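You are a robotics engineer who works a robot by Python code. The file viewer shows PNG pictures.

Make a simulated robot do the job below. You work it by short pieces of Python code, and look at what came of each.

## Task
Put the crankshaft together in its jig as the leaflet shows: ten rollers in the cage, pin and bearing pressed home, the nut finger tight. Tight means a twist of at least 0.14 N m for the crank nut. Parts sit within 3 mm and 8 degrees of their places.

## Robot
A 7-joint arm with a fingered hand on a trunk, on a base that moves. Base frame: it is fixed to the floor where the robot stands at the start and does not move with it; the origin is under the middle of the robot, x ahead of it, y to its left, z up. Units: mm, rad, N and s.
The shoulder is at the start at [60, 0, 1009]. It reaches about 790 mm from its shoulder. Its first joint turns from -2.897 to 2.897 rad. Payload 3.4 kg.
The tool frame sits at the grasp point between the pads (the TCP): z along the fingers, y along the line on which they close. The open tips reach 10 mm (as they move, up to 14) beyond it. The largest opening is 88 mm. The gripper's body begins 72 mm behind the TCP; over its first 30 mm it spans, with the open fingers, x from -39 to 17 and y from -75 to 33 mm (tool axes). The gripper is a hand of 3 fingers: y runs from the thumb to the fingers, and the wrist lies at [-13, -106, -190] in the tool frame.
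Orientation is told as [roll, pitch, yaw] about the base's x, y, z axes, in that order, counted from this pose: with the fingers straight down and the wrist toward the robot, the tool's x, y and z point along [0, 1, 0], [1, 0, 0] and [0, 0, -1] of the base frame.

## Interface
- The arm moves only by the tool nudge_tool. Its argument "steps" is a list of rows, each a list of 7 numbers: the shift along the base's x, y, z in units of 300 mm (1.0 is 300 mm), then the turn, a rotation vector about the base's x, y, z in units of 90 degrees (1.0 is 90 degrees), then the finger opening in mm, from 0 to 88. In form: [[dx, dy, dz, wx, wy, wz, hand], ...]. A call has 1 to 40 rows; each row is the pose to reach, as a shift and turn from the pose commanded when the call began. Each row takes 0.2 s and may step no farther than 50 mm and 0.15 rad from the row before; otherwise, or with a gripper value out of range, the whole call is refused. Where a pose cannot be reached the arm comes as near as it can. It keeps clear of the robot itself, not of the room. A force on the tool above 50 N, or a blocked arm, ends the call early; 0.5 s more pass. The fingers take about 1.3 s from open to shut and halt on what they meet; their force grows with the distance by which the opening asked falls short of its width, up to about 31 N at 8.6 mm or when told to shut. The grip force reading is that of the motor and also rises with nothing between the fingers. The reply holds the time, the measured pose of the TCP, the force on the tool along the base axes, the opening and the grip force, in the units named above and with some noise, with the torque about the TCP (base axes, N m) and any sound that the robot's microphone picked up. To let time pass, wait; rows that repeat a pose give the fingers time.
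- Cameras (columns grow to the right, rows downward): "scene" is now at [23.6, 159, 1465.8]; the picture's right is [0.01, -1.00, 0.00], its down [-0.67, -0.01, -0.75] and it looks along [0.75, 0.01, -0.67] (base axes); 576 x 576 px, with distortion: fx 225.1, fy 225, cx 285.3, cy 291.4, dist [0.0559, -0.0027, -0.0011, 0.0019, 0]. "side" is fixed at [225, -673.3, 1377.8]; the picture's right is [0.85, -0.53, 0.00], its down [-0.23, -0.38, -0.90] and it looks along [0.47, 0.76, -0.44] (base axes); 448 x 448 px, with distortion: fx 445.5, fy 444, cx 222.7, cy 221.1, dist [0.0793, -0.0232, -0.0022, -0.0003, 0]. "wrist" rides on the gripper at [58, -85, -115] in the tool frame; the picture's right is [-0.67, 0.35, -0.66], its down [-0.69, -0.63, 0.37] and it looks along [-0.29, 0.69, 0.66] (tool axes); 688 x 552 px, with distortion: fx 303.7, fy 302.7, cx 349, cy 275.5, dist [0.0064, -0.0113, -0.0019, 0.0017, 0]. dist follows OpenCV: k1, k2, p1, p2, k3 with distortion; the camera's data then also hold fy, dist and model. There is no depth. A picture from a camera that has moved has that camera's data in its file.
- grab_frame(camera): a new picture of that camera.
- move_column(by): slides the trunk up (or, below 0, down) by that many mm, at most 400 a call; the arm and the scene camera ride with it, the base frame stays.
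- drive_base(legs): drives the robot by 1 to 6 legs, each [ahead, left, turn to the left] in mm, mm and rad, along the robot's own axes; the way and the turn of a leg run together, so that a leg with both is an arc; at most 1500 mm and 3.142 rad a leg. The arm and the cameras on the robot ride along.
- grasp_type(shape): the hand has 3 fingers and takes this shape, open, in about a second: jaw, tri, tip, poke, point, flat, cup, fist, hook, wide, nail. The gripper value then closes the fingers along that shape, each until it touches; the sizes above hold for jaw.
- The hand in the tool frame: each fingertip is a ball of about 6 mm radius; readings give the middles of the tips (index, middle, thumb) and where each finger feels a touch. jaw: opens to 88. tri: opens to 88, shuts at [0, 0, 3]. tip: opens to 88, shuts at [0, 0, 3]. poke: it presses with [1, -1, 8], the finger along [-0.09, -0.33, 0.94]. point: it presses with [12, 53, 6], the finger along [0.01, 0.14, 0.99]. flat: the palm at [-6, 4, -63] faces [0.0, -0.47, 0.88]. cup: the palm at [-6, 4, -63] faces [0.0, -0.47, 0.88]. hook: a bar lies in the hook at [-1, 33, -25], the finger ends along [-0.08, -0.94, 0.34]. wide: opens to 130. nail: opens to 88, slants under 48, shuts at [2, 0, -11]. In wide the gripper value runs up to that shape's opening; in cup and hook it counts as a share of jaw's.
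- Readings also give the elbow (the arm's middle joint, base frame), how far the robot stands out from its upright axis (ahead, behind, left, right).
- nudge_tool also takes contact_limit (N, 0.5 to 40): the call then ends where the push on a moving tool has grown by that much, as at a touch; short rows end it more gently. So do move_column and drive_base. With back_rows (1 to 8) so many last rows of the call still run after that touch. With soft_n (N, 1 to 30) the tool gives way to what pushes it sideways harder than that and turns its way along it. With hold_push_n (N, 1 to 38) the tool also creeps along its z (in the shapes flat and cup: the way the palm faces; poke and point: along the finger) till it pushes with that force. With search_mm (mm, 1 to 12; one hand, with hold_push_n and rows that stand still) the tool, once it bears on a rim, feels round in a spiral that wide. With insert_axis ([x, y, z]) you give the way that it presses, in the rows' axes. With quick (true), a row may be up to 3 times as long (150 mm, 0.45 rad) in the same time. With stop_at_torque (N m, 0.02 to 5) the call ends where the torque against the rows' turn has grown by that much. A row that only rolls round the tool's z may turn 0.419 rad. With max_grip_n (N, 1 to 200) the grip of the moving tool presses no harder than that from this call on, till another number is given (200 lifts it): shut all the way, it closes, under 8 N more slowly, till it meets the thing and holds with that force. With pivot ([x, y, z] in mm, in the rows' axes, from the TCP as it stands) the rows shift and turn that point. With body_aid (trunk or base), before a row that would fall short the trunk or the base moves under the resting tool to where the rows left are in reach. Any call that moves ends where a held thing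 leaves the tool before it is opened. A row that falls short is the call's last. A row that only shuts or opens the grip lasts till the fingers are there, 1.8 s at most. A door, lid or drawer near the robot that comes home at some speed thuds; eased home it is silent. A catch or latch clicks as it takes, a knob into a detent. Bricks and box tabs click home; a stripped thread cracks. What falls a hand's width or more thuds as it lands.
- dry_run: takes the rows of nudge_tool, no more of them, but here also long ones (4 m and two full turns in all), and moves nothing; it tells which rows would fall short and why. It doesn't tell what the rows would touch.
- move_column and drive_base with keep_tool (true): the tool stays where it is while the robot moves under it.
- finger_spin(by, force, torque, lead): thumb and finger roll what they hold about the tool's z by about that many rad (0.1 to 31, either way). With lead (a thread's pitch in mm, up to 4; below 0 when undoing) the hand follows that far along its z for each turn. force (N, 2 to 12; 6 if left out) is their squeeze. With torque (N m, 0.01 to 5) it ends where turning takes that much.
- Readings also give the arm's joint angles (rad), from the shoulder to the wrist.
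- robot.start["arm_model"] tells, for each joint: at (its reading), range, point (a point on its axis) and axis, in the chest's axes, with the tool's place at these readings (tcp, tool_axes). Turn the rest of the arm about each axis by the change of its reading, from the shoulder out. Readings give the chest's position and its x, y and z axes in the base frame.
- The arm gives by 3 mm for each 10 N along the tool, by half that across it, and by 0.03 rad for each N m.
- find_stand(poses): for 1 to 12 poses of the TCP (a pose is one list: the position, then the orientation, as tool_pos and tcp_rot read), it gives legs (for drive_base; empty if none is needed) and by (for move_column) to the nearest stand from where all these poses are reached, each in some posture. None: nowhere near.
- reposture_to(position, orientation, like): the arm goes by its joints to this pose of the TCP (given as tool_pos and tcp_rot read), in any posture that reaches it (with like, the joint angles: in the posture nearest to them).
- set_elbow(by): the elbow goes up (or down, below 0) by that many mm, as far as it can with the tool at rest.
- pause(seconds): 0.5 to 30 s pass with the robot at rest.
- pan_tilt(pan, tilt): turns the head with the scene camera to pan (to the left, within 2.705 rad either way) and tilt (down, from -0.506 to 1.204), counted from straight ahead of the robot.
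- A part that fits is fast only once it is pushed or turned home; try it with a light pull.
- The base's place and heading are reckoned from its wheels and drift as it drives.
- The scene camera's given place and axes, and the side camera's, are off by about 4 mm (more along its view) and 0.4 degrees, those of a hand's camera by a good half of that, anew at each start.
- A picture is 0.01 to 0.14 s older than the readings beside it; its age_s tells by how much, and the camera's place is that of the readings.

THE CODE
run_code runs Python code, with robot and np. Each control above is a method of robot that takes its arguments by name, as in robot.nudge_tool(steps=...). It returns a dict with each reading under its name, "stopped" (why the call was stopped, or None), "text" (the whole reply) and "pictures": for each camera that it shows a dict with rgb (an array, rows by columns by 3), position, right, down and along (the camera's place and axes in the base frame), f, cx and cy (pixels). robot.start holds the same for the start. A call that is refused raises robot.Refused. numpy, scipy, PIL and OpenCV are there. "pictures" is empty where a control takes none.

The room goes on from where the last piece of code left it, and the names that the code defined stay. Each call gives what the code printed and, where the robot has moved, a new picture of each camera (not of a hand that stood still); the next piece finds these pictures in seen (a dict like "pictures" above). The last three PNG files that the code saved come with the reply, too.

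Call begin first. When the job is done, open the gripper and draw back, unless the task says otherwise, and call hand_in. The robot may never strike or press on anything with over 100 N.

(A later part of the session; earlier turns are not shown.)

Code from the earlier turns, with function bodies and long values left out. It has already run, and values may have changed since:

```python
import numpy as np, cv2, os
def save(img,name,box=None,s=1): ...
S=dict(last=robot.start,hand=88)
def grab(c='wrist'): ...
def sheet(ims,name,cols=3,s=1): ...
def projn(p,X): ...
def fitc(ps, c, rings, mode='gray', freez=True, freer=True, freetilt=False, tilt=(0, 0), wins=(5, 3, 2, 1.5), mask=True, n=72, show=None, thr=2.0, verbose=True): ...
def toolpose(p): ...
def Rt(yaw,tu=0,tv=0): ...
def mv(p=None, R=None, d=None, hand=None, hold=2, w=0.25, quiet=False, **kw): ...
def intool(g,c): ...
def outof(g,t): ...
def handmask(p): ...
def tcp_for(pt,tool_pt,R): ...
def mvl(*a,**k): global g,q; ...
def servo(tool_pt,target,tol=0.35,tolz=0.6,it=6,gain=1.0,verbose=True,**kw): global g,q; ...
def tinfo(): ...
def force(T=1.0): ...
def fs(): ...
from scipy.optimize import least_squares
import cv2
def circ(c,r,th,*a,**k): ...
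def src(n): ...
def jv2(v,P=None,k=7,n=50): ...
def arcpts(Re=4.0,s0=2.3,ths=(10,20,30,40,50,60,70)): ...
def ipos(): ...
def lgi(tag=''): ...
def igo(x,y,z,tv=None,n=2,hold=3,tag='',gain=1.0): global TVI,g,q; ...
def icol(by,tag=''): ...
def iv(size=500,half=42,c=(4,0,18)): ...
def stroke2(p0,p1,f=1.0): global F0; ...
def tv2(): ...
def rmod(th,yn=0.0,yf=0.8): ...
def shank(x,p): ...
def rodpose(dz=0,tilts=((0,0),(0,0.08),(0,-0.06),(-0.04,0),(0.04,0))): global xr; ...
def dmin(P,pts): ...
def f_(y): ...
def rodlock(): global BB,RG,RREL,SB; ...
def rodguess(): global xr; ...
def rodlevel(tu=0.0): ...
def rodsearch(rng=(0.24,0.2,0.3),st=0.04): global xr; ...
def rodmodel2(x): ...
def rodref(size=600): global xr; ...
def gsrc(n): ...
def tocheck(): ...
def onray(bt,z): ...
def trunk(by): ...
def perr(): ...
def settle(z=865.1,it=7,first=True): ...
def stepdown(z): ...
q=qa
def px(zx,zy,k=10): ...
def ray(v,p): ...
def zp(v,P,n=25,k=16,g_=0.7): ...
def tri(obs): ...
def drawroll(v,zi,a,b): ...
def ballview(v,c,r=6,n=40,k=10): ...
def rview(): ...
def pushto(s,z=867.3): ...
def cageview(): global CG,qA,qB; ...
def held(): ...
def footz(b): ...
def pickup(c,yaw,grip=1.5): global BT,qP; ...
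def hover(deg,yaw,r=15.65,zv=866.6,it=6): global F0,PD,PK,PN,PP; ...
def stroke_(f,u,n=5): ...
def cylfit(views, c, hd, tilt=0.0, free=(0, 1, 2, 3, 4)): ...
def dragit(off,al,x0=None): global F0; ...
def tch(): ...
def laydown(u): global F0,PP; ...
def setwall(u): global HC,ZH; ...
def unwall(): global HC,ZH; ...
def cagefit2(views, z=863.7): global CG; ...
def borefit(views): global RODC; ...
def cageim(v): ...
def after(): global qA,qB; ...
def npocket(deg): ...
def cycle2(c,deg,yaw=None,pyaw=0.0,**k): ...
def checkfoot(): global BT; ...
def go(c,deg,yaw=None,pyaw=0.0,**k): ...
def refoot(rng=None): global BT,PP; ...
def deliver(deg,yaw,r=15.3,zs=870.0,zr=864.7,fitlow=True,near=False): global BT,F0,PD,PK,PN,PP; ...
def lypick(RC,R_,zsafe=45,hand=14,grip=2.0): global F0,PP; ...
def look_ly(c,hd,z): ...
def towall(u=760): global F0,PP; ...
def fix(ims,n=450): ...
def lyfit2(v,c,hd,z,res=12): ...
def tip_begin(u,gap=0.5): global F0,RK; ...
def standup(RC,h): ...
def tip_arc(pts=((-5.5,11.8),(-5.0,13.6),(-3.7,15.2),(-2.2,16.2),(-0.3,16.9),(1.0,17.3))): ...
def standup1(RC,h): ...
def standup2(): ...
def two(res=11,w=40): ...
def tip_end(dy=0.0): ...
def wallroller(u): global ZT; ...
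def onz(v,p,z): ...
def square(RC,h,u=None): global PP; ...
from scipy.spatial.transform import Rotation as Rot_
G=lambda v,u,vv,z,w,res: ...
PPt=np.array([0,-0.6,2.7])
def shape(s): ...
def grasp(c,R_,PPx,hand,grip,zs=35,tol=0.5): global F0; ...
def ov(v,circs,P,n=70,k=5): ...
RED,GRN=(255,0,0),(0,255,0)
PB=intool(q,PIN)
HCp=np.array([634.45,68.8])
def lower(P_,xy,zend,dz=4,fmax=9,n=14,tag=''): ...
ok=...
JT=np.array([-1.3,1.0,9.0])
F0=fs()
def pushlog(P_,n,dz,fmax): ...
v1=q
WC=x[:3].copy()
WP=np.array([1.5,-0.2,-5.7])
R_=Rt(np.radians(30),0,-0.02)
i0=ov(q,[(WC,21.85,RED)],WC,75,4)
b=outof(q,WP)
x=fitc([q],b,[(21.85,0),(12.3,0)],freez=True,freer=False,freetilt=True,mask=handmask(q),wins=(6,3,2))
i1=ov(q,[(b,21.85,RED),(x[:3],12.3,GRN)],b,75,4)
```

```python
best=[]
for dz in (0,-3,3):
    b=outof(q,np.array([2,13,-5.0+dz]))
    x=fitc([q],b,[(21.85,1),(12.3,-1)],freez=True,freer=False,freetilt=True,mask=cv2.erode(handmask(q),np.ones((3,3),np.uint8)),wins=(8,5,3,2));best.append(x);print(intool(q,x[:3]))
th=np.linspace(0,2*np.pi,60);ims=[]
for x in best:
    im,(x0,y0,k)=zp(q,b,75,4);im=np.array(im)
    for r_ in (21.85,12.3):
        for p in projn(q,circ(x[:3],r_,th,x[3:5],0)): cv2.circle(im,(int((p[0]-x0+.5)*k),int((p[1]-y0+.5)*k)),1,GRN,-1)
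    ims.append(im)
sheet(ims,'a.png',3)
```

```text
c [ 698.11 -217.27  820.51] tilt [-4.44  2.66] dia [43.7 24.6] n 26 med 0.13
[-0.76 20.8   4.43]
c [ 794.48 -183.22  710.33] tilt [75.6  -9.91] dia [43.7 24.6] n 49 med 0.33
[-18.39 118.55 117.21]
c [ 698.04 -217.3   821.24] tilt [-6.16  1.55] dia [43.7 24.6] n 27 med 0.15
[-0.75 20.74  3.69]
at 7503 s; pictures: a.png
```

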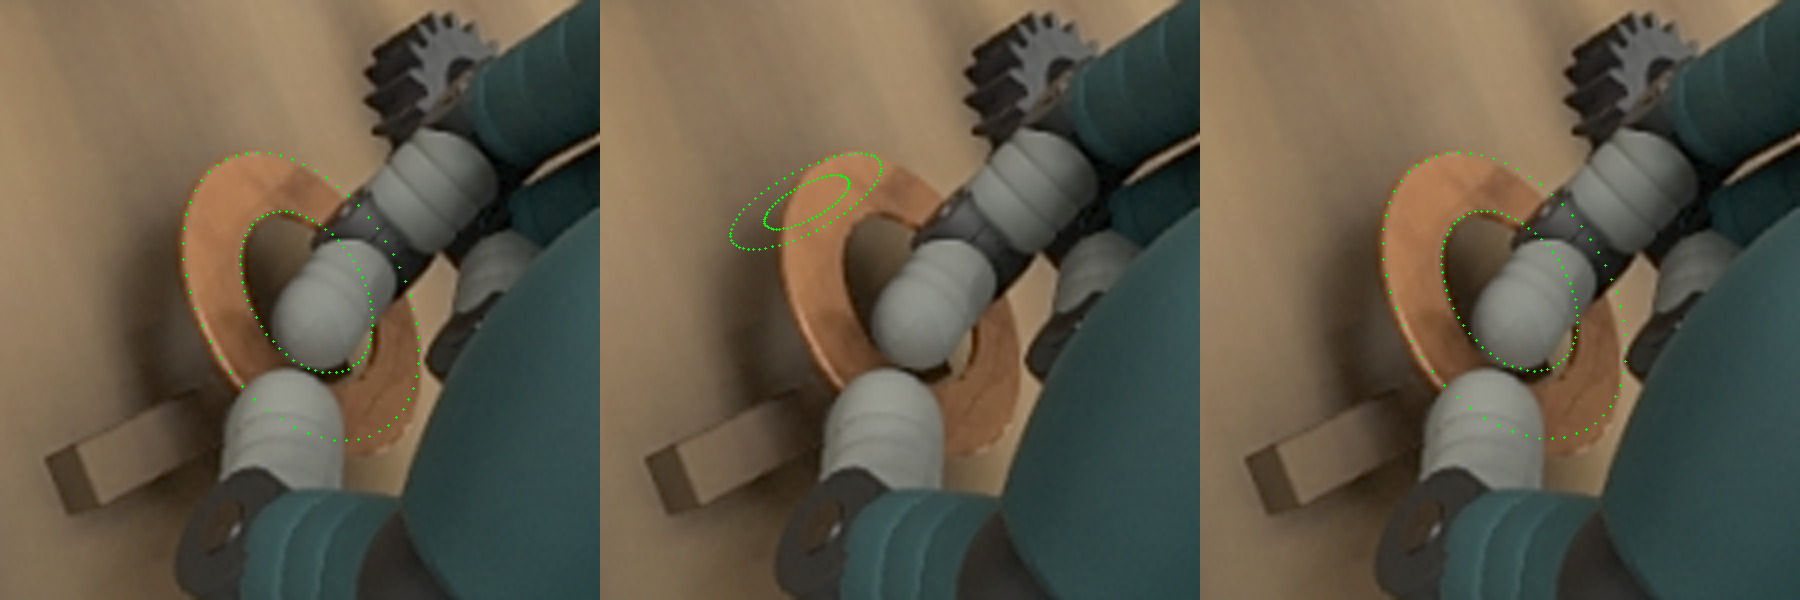

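```python
po=[(255,152),(183,240),(205,330),(240,385),(365,453),(410,415),(419,370),(410,305),(345,198),(305,165)];pi_=[(290,211),(243,262),(262,325),(372,365),(377,335),(325,222)]
t0,tR=toolpose(q);rays=[ray(q,np.array([x0+a/k-0.5,y0+b_/k-0.5])) for a,b_ in po+pi_];rays=[(intool(q,C),intool(q,C+d)-intool(q,C)) for C,d in rays]
def res_(y):
    c=y[:3];n=np.array([y[3],y[4],1.]);n/=np.linalg.norm(n);o=[]
    for i,(C,d) in enumerate(rays):
        P=C+d*((c-C)@n)/(d@n);o.append(np.linalg.norm(P-c)-(21.85 if i<len(po) else 12.3)*y[5])
    for P,r_ in ((np.array([2.8,-8.4,-6.2]),21.85),(np.array([1.2,0.6,-5.0]),12.3)): o+=[0.5*(np.linalg.norm(P-c)-r_*y[5]),0.5*(P-c)@n]
    return np.r_[o,(y[5]-1)*15]
so=least_squares(res_,[0.5,13,-4.5,0,0,1]);print(so.x,np.round(so.fun,1));WP=so.x[:3].copy();WN=np.array([so.x[3],so.x[4],1.]);WN/=np.linalg.norm(WN)
R0_=Rt(np.radians(10),0,0);ax=np.cross(WN,[0,0,1.]);R_=R0_@Rot_.from_rotvec(ax).as_matrix();print(R_@WN,R0_[:,2])
mvl(d=(0,0,85),step=15,hold=0);mvl(tcp_for(np.r_[HCp+[10,-15],915],WP,R_),R_,step=22,hold=0);tinfo()
mvl(d=np.r_[HCp,895]-outof(q,WP),step=8);servo(WP,np.r_[HCp,892],tol=0.5,tolz=0.8,it=3,verbose=False);tinfo();b=outof(q,WP)
save(ov(q,[(b,21.85,GRN),(b,12.3,GRN),(np.r_[HCp,889],9.8,RED),(np.r_[HCp,887],12,RED)],b,75,6),'a.png')
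```

```text
[ 2.53 13.38 -3.58  0.01 -0.15  0.99] [-0.4  0.3  0.2 -0.1 -0.1 -0.2 -0.4 -0.3 -0.6 -0.2  0.2 -0.  -0.1  0.6  0.4  1.4  0.2  0.3  0.4  0.2 -0.2]
[-0. -0. -1.] [ 0.  0. -1.]
  t 7507.3 gap 1.9 grip 4.6 tips [ 5.1  4.3 -9.5] [  2.1 -13.1 -10.9] touch [[1.4, 0.0, -4.5], None, [2.9, -8.8, -4.8]] F [0.4, -0.7, -0.4] 
  t 7510.0 gap 1.1 grip 4.9 tips [  3.5   3.8 -10. ] [  1.6 -12.4 -10.9] touch [[0.3, -0.6, -4.6], None, [2.5, -9.4, -5.2]] F [-0.02, 0.07, -0.19] 
at 7510 s; pictures: scene, wrist, side, a.png
```

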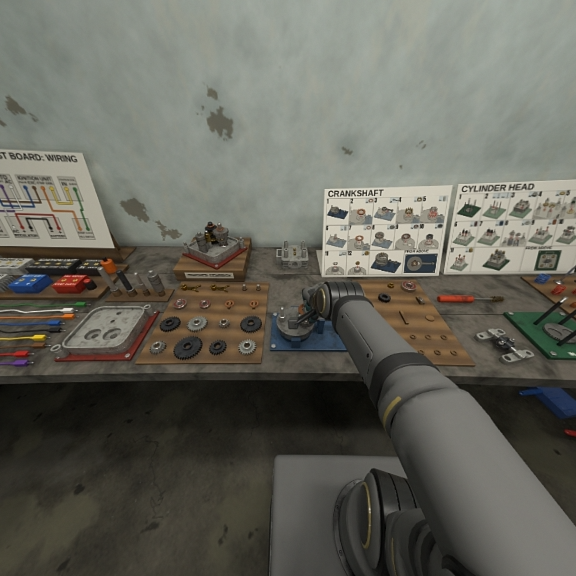

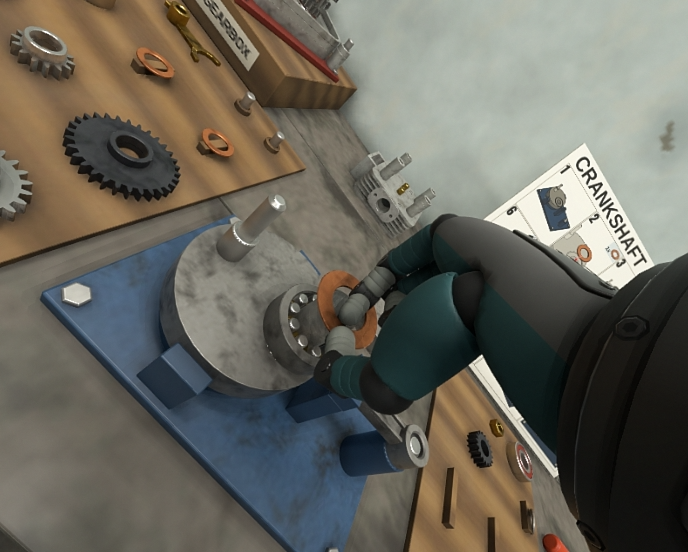

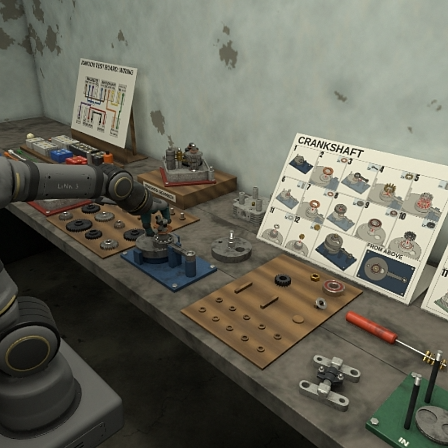

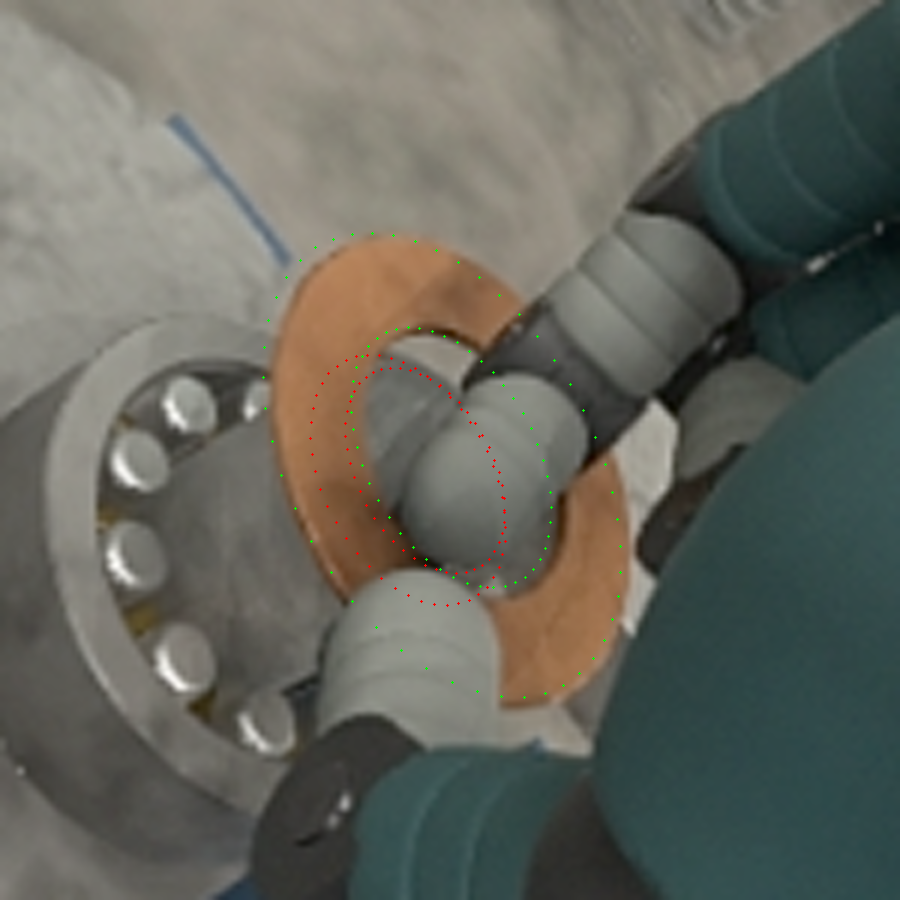

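```python
WP=WP+[-0.8,0,0];F0=fs();mvl(d=np.r_[HCp,890.5]-outof(q,WP),step=1);mvl(d=np.r_[(HCp-outof(q,WP)[:2])*0.8,-2.5],step=1,contact_limit=1.5);print(outof(q,WP),(fs()-F0).round(1));i0=zp(q,np.r_[HCp,885],75,4)[0]
mvl(d=(0,0,0.5),hand=16,hold=4,max_grip_n=20);i1=zp(q,np.r_[HCp,885],75,4)[0]
mv(d=(0,0,30),step=10,hold=0,quiet=True);mvl((690,20,935),Rt(0,0,0),step=25);i2=zp(q,np.r_[HCp,872],75,4)[0]
sheet([i0,i1,i2],'a.png',3)
```

```text
at [622.97  65.68 885.08] cmd [623.56  65.25 885.29] t 7512.0 gap 1.2 grip 5.4 tips [[3.5, 3.8, -10.0], [-7.2, -2.5, -47.4], [1.6, -12.4, -10.9]] touch [[2.0, 1.1, -5.2], None, [4.0, -9.0, -5.0]] F [-1.7, -0.2, 0.5] T [0.02, 0.0, -0.03] stop stopped in row 2: the force on the tool changed by as much as was asked; the commanded pose now lies on the row's line, as far along as the tool got
[635.38  68.81 890.83] [-1.7  0.1  0.7]
at 7516 s; pictures: scene, wrist, side, a.png
```

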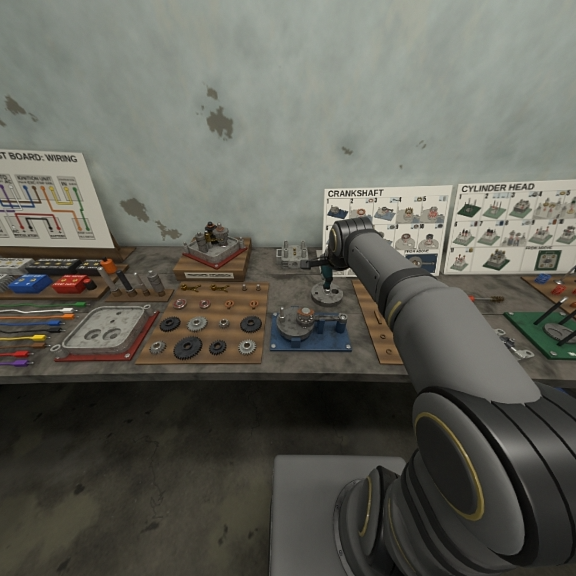

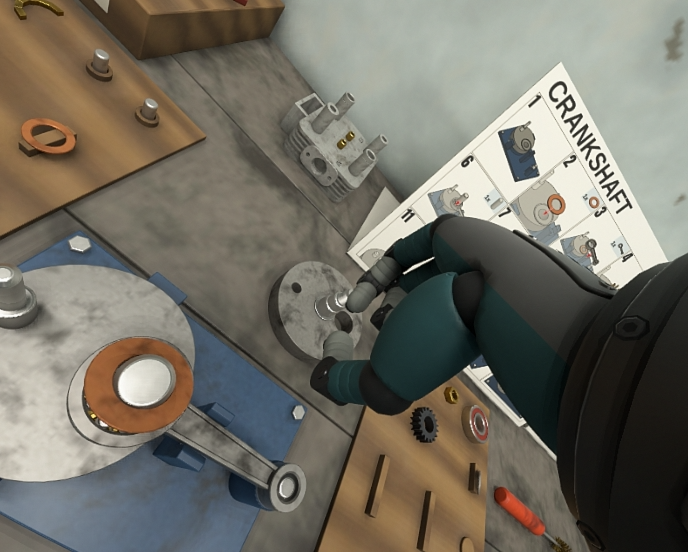

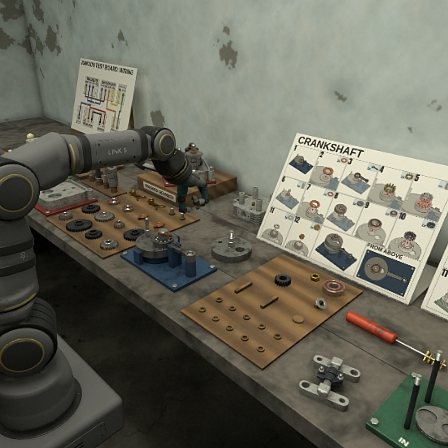

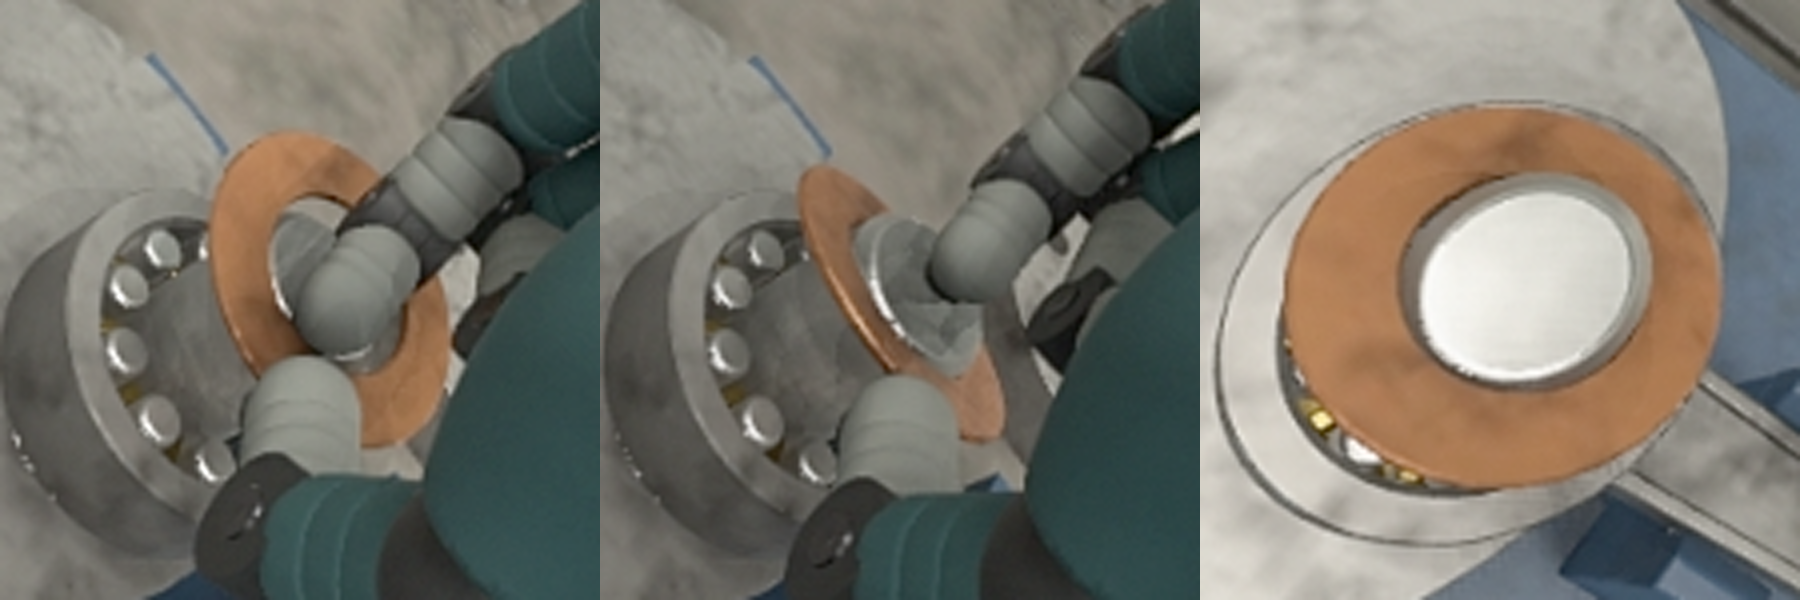

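```python
shape('tip');R_=Rt(0,0,0);mvl(tcp_for(np.r_[HCp,902],PPt,R_),R_,hand=28,step=25);servo(PPt,np.r_[HCp,900],tol=0.6,tolz=2,it=2,verbose=False);F0=fs()
mvl(d=(0,0,-22),step=3,contact_limit=3.5);print(outof(q,PPt),(fs()-F0).round(1));tinfo();i0=zp(q,np.r_[HCp,880],75,4)[0]
mv(d=(0,0,35),step=12,hold=0,quiet=True);mvl((690,20,935),step=30);b=np.r_[HCp,868.6];i1=ov(q,[(b,21.85,GRN),(np.r_[HCp,889],9.8,RED)],b,75,4)
sheet([i0,i1],'a.png',2)
```

```text
at [634.7   68.18 895.69] cmd [634.74  67.82 896.01] t 7521.8 gap 26.2 grip 0.1 tips [[0.0, 19.9, 3.5], [-8.2, -2.9, -38.3], [-0.6, -21.0, 3.0]] touch None F [1.1, -0.1, 0.0] T [0.0, 0.0, 0.03] stop stopped in row 5: the force on the tool changed by as much as was asked; the commanded pose now lies on the row's line, as far along as the tool got
[634.59  67.69 893.51] [ 0.6 -0.   0. ]
  t 7521.8 gap 26.2 grip 0.1 tips [ 0.  19.9  3.5] [ -0.6 -21.    3. ] touch None F [1.1, -0.1, 0.0] stopped in row 5: the force on the tool changed by as much as was asked; the commanded pose now lies on the row's line, as far along as the tool got
at 7525 s; pictures: scene, wrist, side, a.png
```

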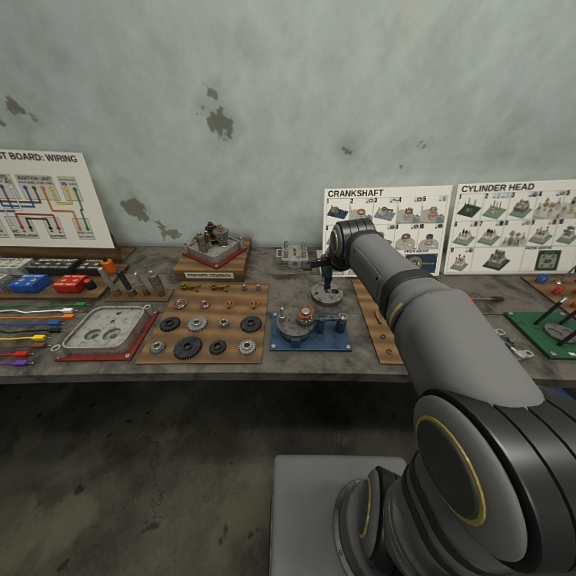

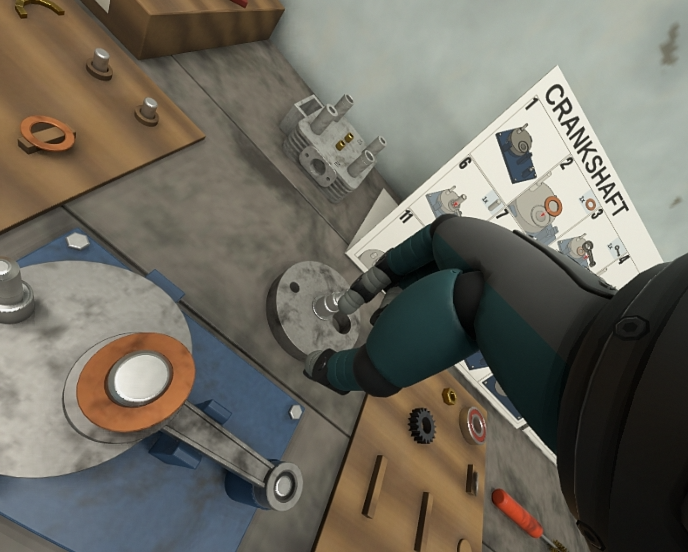

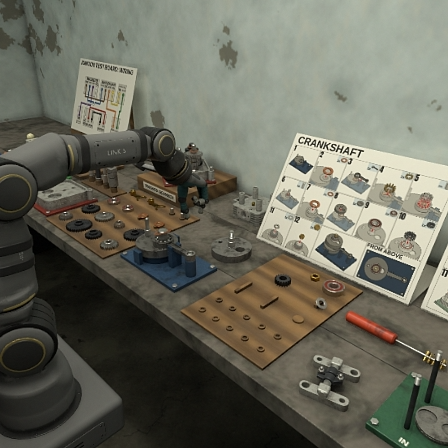

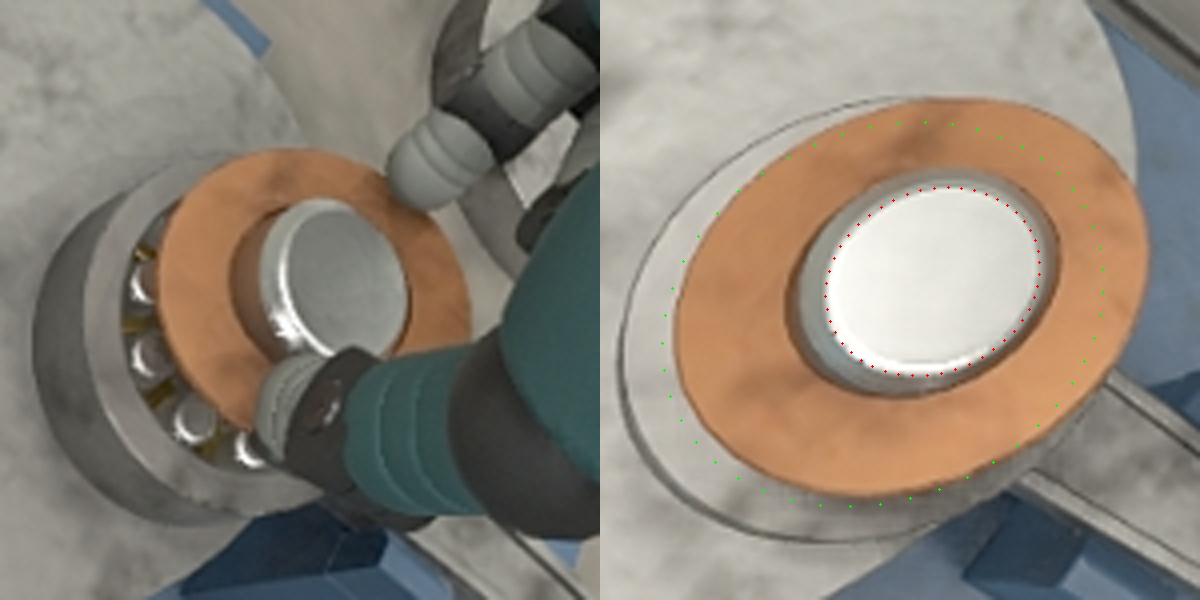

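```python
R_=Rt(np.radians(-20),0,0);mvl(tcp_for(np.r_[HCp,901],PPt,R_),R_,hand=27,step=30);mvl(d=np.r_[HCp,897]-outof(q,PPt),hold=1);F0=fs()
for k in range(7):
    b=outof(q,PPt)
    if b[2]<876.3: break
    mvl(d=np.r_[(HCp-b[:2])*0.6,-min(5,b[2]-875.5)],step=1.7,hold=1);F=fs()-F0;print(outof(q,PPt),F.round(1),S['last'].get('touch'))
    if F[2]>10: break
i0=zp(q,np.r_[HCp,880],75,4)[0]
mv(d=(0,0,40),step=12,hold=0,quiet=True);mvl((690,20,935),Rt(0,0,0),step=30);b=np.r_[HCp,868.6];i1=ov(q,[(b,21.85,GRN),(np.r_[HCp,889],9.8,RED)],b,75,4)
sheet([i0,i1],'a.png',2)
```

```text
[635.01  70.02 892.81] [1.3 0.3 1.3] [[-1.8, 18.7, 8.7], None, [-5.4, -22.3, 9.9]]
[635.32  69.73 891.65] [ 0.9  1.4 10.9] [[-2.3, 20.3, 8.1], None, [-1.9, -14.7, 7.0]]
at [636.77  67.58 900.39] cmd [636.17  67.91 901.  ] t 7530.4 gap 26.9 grip 0.1 tips [[0.5, 18.9, 3.1], [-6.6, -4.4, -40.3], [0.4, -19.8, 3.7]] touch None F [-0.4, -0.1, 0.5] T [0.01, 0.01, 0.0] stop stopped in row 3: the held thing left the tool; the commanded pose is now the measured one
at 7532 s; pictures: scene, wrist, side, a.png
```

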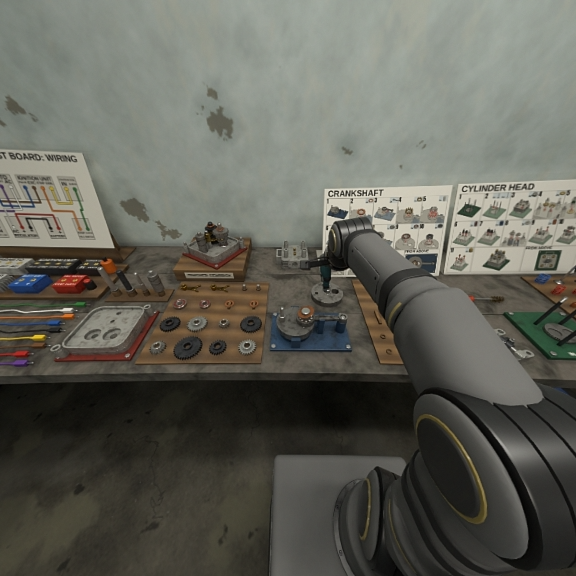

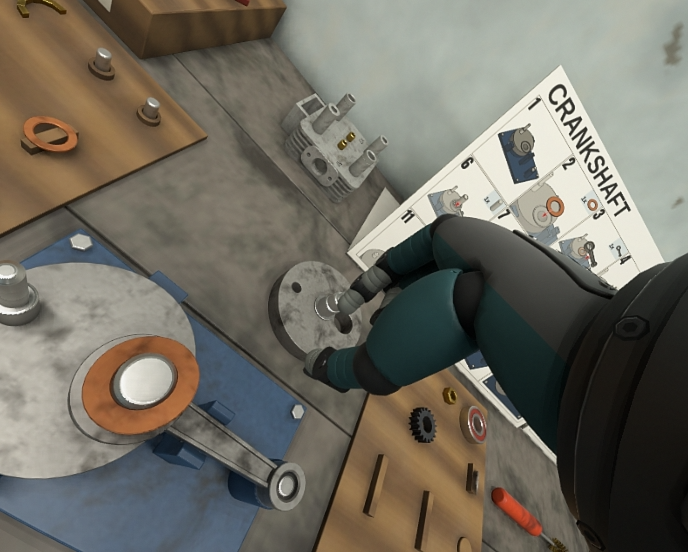

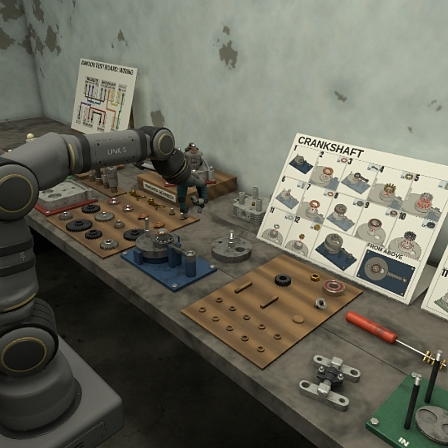

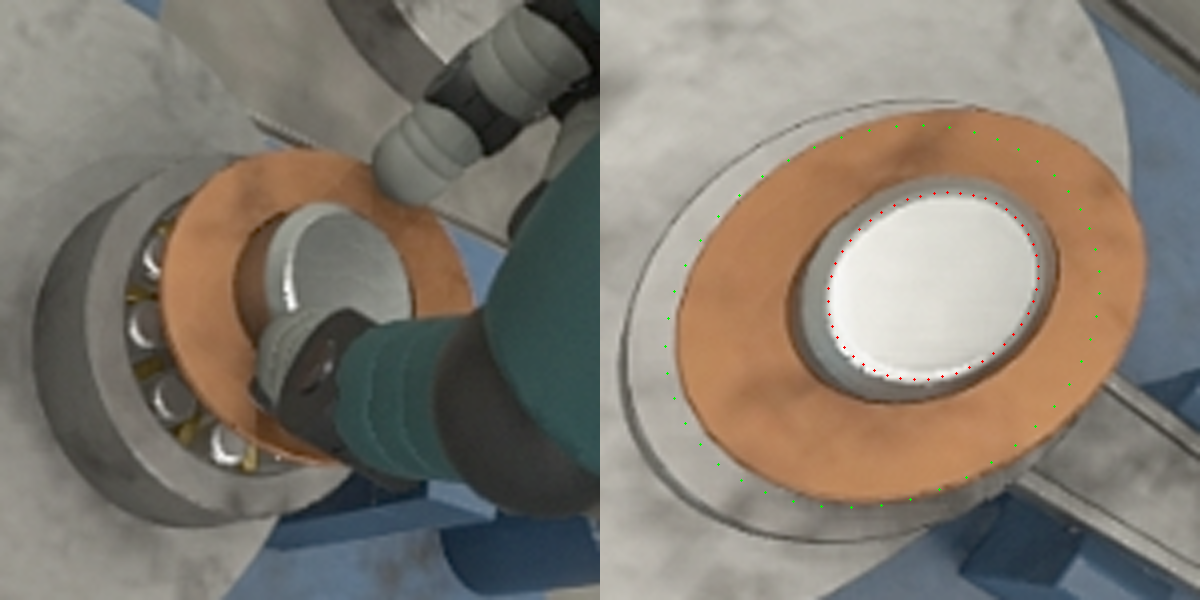

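```python
def wfit(z=884):
    x=fitc([q],np.r_[HCp,z],[(21.85,1)],mode='red',freez=True,freer=False,freetilt=True,mask=False,wins=(8,5,3,2));
    def f(y):
        return y
    n=Rot_.from_rotvec([x[3],x[4],0]).as_matrix()[:,2];return x,n
x,n=wfit();hi=np.degrees(np.arctan2(-n[1],-n[0]));print('high side',hi,'tilt',np.degrees(np.arccos(n[2])))
im,(x0,y0,k)=zp(q,np.r_[HCp,880],75,4);im=np.array(im)
for p in projn(q,circ(x[:3],21.85,np.linspace(0,2*np.pi,60),x[3:5],0)): cv2.circle(im,(int((p[0]-x0+.5)*k),int((p[1]-y0+.5)*k)),1,GRN,-1)
sv=grab('side');sim_=cv2.resize(np.array(sv['rgb'] if isinstance(sv,dict) else sv)[215:265,135:185],(600,600),interpolation=cv2.INTER_CUBIC)
sheet([im,sim_],'a.png',2)
```

```text
c [634.51  68.95 884.79] tilt [-18.09   3.22] dia [43.7] n 72 med 0.11
high side -100.10394345940269 tilt 18.37781047165435
at 7532 s; pictures: a.png
```

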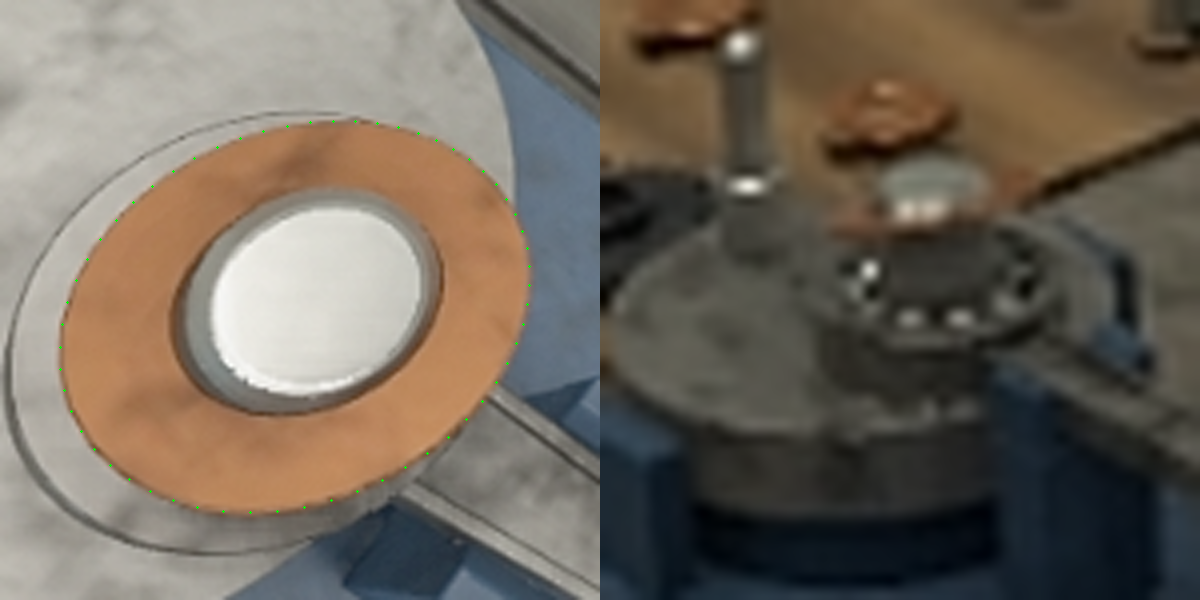

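```python
R_=Rt(np.radians(80),0,0);mvl(tcp_for(np.r_[HCp,905],PPt,R_),R_,hand=27,step=30,astep=0.14);mvl(d=np.r_[HCp,899]-outof(q,PPt),hold=1);F0=fs()
for k in range(8):
    b=outof(q,PPt)
    if b[2]<876.3: break
    mvl(d=np.r_[(HCp-b[:2])*0.6,-min(5,b[2]-875.5)],step=1.7,hold=1);F=fs()-F0;print(outof(q,PPt),F.round(1),S['last'].get('touch'))
    if F[2]>10: break
i0=zp(q,np.r_[HCp,880],75,4)[0]
mv(d=(0,0,6),step=6,hold=0,quiet=True);mvl(d=(0,0,34),step=12,hold=0);mvl((690,20,935),Rt(0,0,0),step=30,astep=0.14);b=np.r_[HCp,868.6];i1=ov(q,[(b,21.85,GRN),(np.r_[HCp,889],9.8,RED)],b,75,4)
sheet([i0,i1],'a.png',2)
```

```text
[634.05  68.39 893.28] [ 0.7 -0.4  1.2] [None, None, [-4.6, -21.8, 9.4]]
[633.36  69.02 891.99] [-1.6 -0.   6.9] [[-2.1, 18.6, 9.2], None, [-5.6, -21.8, 9.1]]
[633.42  69.06 891.6 ] [-0.9  0.  20.3] [[-2.3, 20.1, 8.5], None, [-5.4, -21.0, 8.9]]
at 7543 s; pictures: scene, wrist, side, a.png
```

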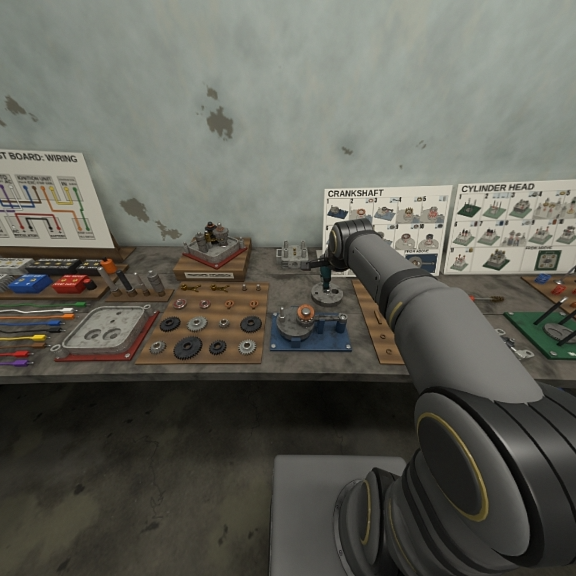

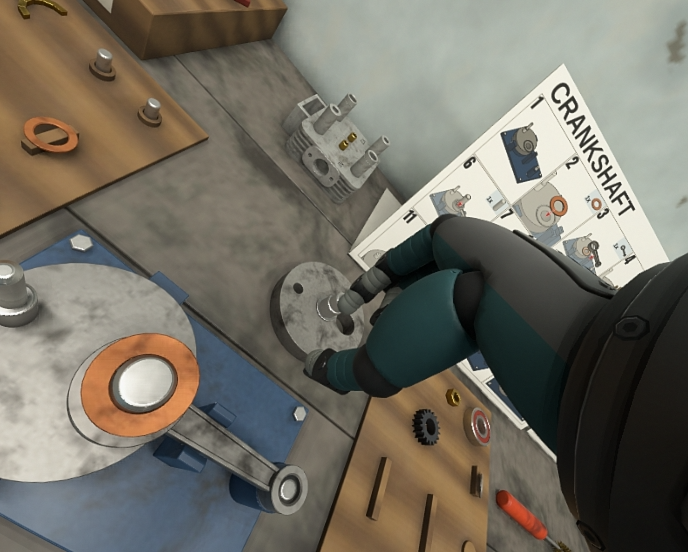

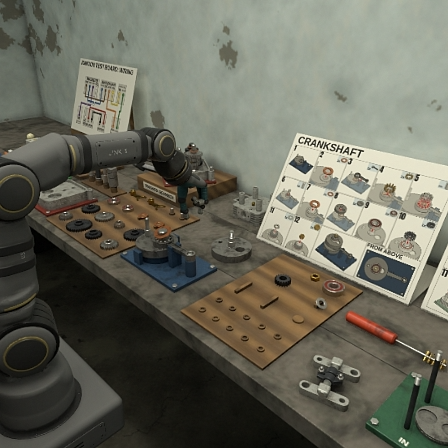

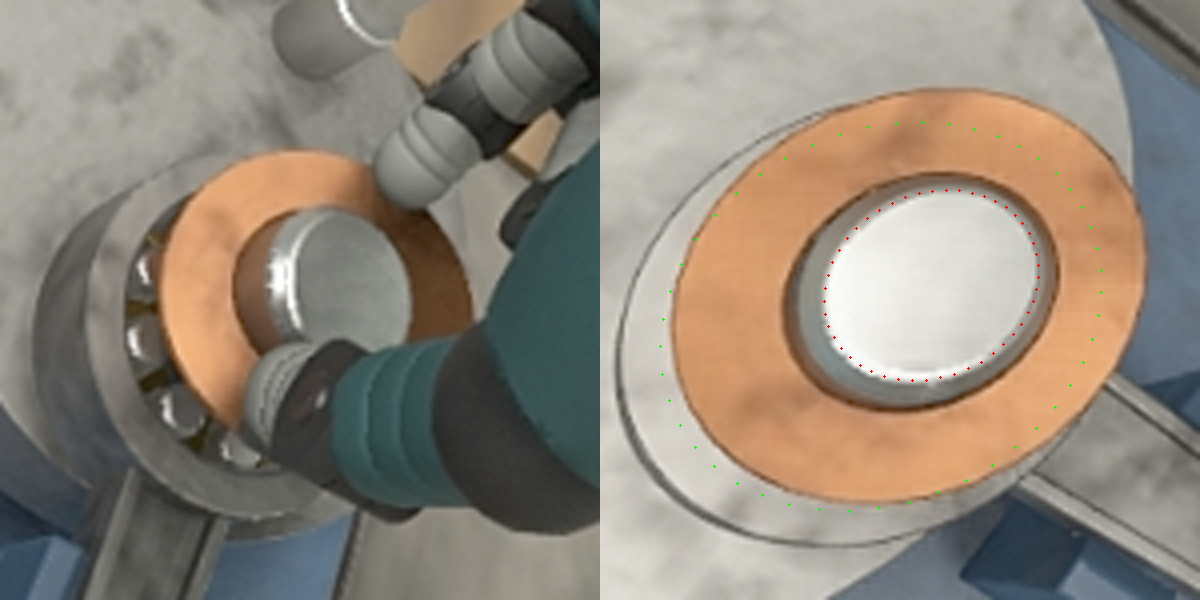

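```python
shape('jaw');JP=np.array([-3.0,0.3,2.7]);R_=Rt(0,0,0);mvl(tcp_for(np.r_[HCp,903],JP,R_),R_,hand=24,step=30);mvl(d=np.r_[HCp,898]-outof(q,JP),hold=1);tinfo();F0=fs()
for k in range(8):
    b=outof(q,JP)
    if b[2]<876.3: break
    mvl(d=np.r_[(HCp-b[:2])*0.6,-min(5,b[2]-875.5)],step=1.7,hold=1);F=fs()-F0;print(outof(q,JP),F.round(1),S['last'].get('touch'))
    if F[2]>12: break
i0=zp(q,np.r_[HCp,880],75,4)[0]
mv(d=(0,0,6),step=6,hold=0,hand=34,quiet=True);mvl(d=(0,0,40),step=14,hold=0);mvl((690,20,935),step=30,astep=0.14);b=np.r_[HCp,868.6];i1=ov(q,[(b,21.85,GRN),(np.r_[HCp,889],9.8,RED)],b,75,4)
sheet([i0,i1],'a.png',2)
```

```text
t 7547.1 gap 22.2 grip 0.2 tips [ 5.1 18.5  4.5] [ -0.7 -19.1   3.3] touch None F [0.5, 0.2, -0.2] 
[634.7   68.1  894.84] [-0.2  0.   0.3] None
[634.83  69.24 890.17] [-0.1 -0.5 -0.1] None
[634.83  68.22 884.64] [-0.8  0.1  0.4] [None, None, [0.0, -12.7, 1.8]]
[634.73  69.84 879.47] [-0.4 -0.3  0.6] None
[634.97  69.06 876.91] [-1.7  0.2  1.3] [[3.4, 19.3, 10.0], None, [1.4, -17.0, 6.2]]
[634.36  68.81 876.44] [-0.8  0.9  4.6] [[6.8, 18.3, 9.8], [-6.3, 16.1, 10.5], [3.0, -19.4, 9.0]]
[635.    68.8  876.52] [-0.5  0.3  7.4] [[6.3, 17.9, 9.9], None, [3.0, -20.3, 9.3]]
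[634.58  68.74 876.39] [-1.4  0.   9. ] [[6.0, 19.3, 10.3], None, [3.0, -20.5, 9.7]]
at 7557 s; pictures: scene, wrist, side, a.png
```

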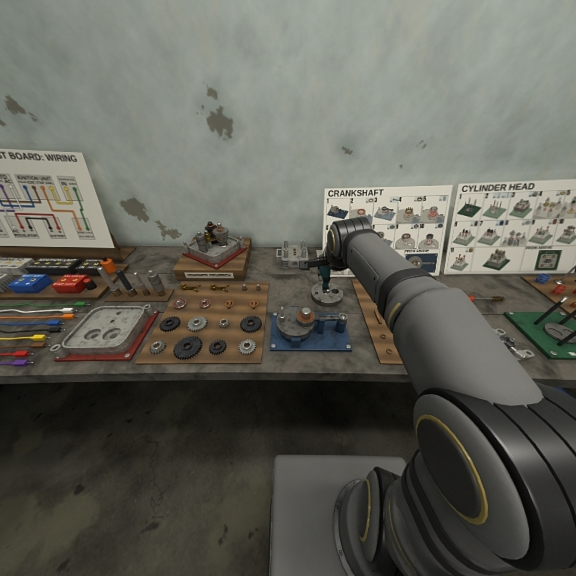

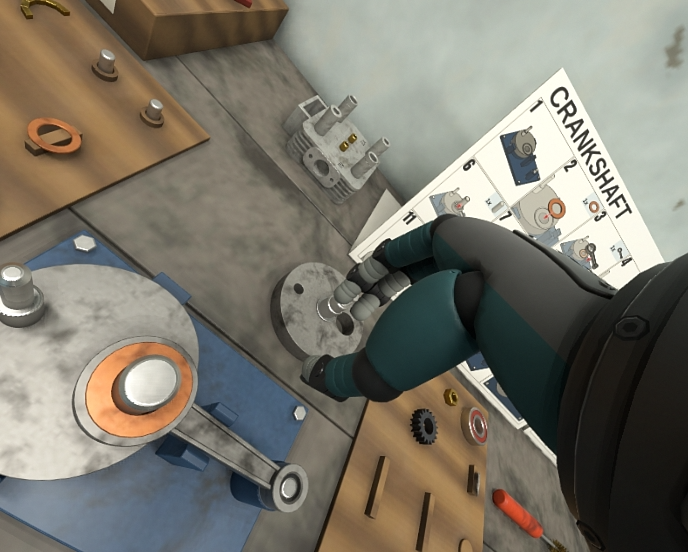

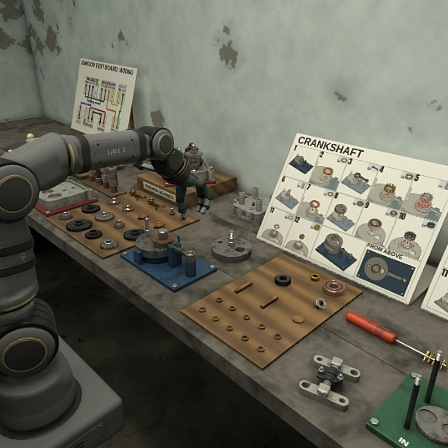

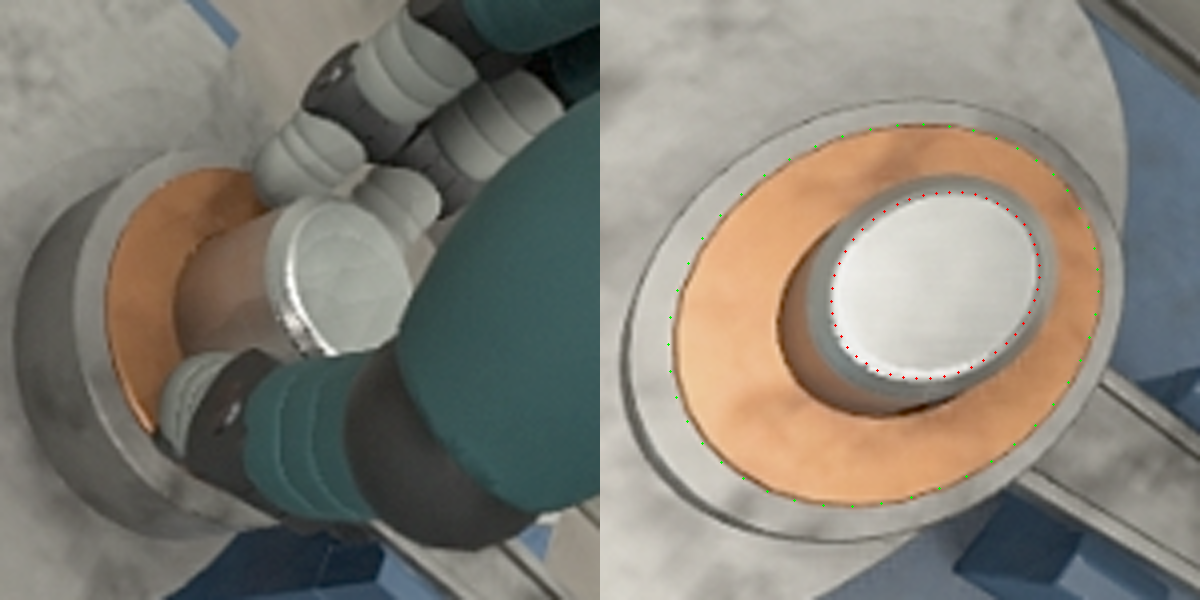

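```python
WB=np.array([785.1,-15.1,819.0]);BH=np.array([788.6,-41.8,819.0]);SH=np.array([780.2,20.8,819.0]);JG=np.array([-1.5,0,3.0])
R_=Rt(np.radians(8.6),0,0);grasp(WB+[0,0,9.3],R_,JG,42,40,zs=55)
tW,tB,tS=[intool(q,P) for P in (WB,BH,SH)];print(tW,tB,tS);i0=ov(q,[(WB,51.85,RED),(SH,5.6,RED),(BH,12.4,RED)],WB,150,3)
F0=fs();mvl(d=(0,0,20),step=5,hold=1);tinfo();mvl(d=(0,0,95),step=16,hold=0)
POST=np.array([635.5,131.5]);mvl(tcp_for(np.r_[HCp,928],tB,Rt(0,0,0)),Rt(0,0,0),step=22,hold=2);tinfo()
def webfit():
    w,s,b=[outof(q,t) for t in (tW,tS,tB)];mk=handmask(q)
    x=fitc([q],w,[(51.85,0)],freez=True,freer=False,freetilt=True,mask=mk,wins=(5,3,2),n=120);y=fitc([q],s,[(5.6,-1)],freez=False,freer=False,mask=False,wins=(5,3,2),n=36);print('pred',w,s,b)
    return ov(q,[(w,51.85,RED),(s,5.6,RED),(b,12.4,RED),(y[:3],5.6,GRN)],w,150,3),x,y
i1,x,y=webfit(); sheet([i0,i1],'a.png',2); print(q['sig'])
```

```text
grasp err [ 0.39  0.19 -0.53] F [0.1 0.4 0.3] sig 0.10
  t 7565.4 gap 8.4 grip 30.7 tips [ 6.2 10.5  3.6] [  0.7 -12.7   1.7] touch [[4.4, 8.0, 3.3], [-7.8, 7.1, 5.4], [0.4, -9.8, 1.6]] F [-0.38, 0.43, 0.26] 
[-1.42  0.78 12.76] [-28.35   0.29  12.72] [34.81  1.25 12.82]
  t 7567.4 gap 7.8 grip 31.2 tips [ 6.2 10.5  3.6] [  0.7 -12.7   1.7] touch [[5.5, 8.1, 3.1], [-8.0, 5.8, 3.1], [0.3, -10.2, 2.3]] F [-0.1, 0.4, -13.7] 
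  t 7572.1 gap 7.6 grip 30.4 tips [ 6.2 10.5  3.6] [  1.3 -13.    2.1] touch [[4.0, 7.8, 3.2], [-8.1, 8.6, 4.7], [-0.3, -9.8, 1.3]] F [-0.51, 0.16, -12.93] 
c [634.35  94.53 925.74] tilt [1.55 1.98] dia [103.7] n 60 med 0.11
c [632.75 130.82 927.52] tilt [0. 0.] dia [11.2] n 36 med 0.15
pred [634.43  94.85 927.62] [634.74 131.08 927.52] [634.06  67.92 927.7 ]
0.10289170237161274
at 7572 s; pictures: scene, wrist, side, a.png
```

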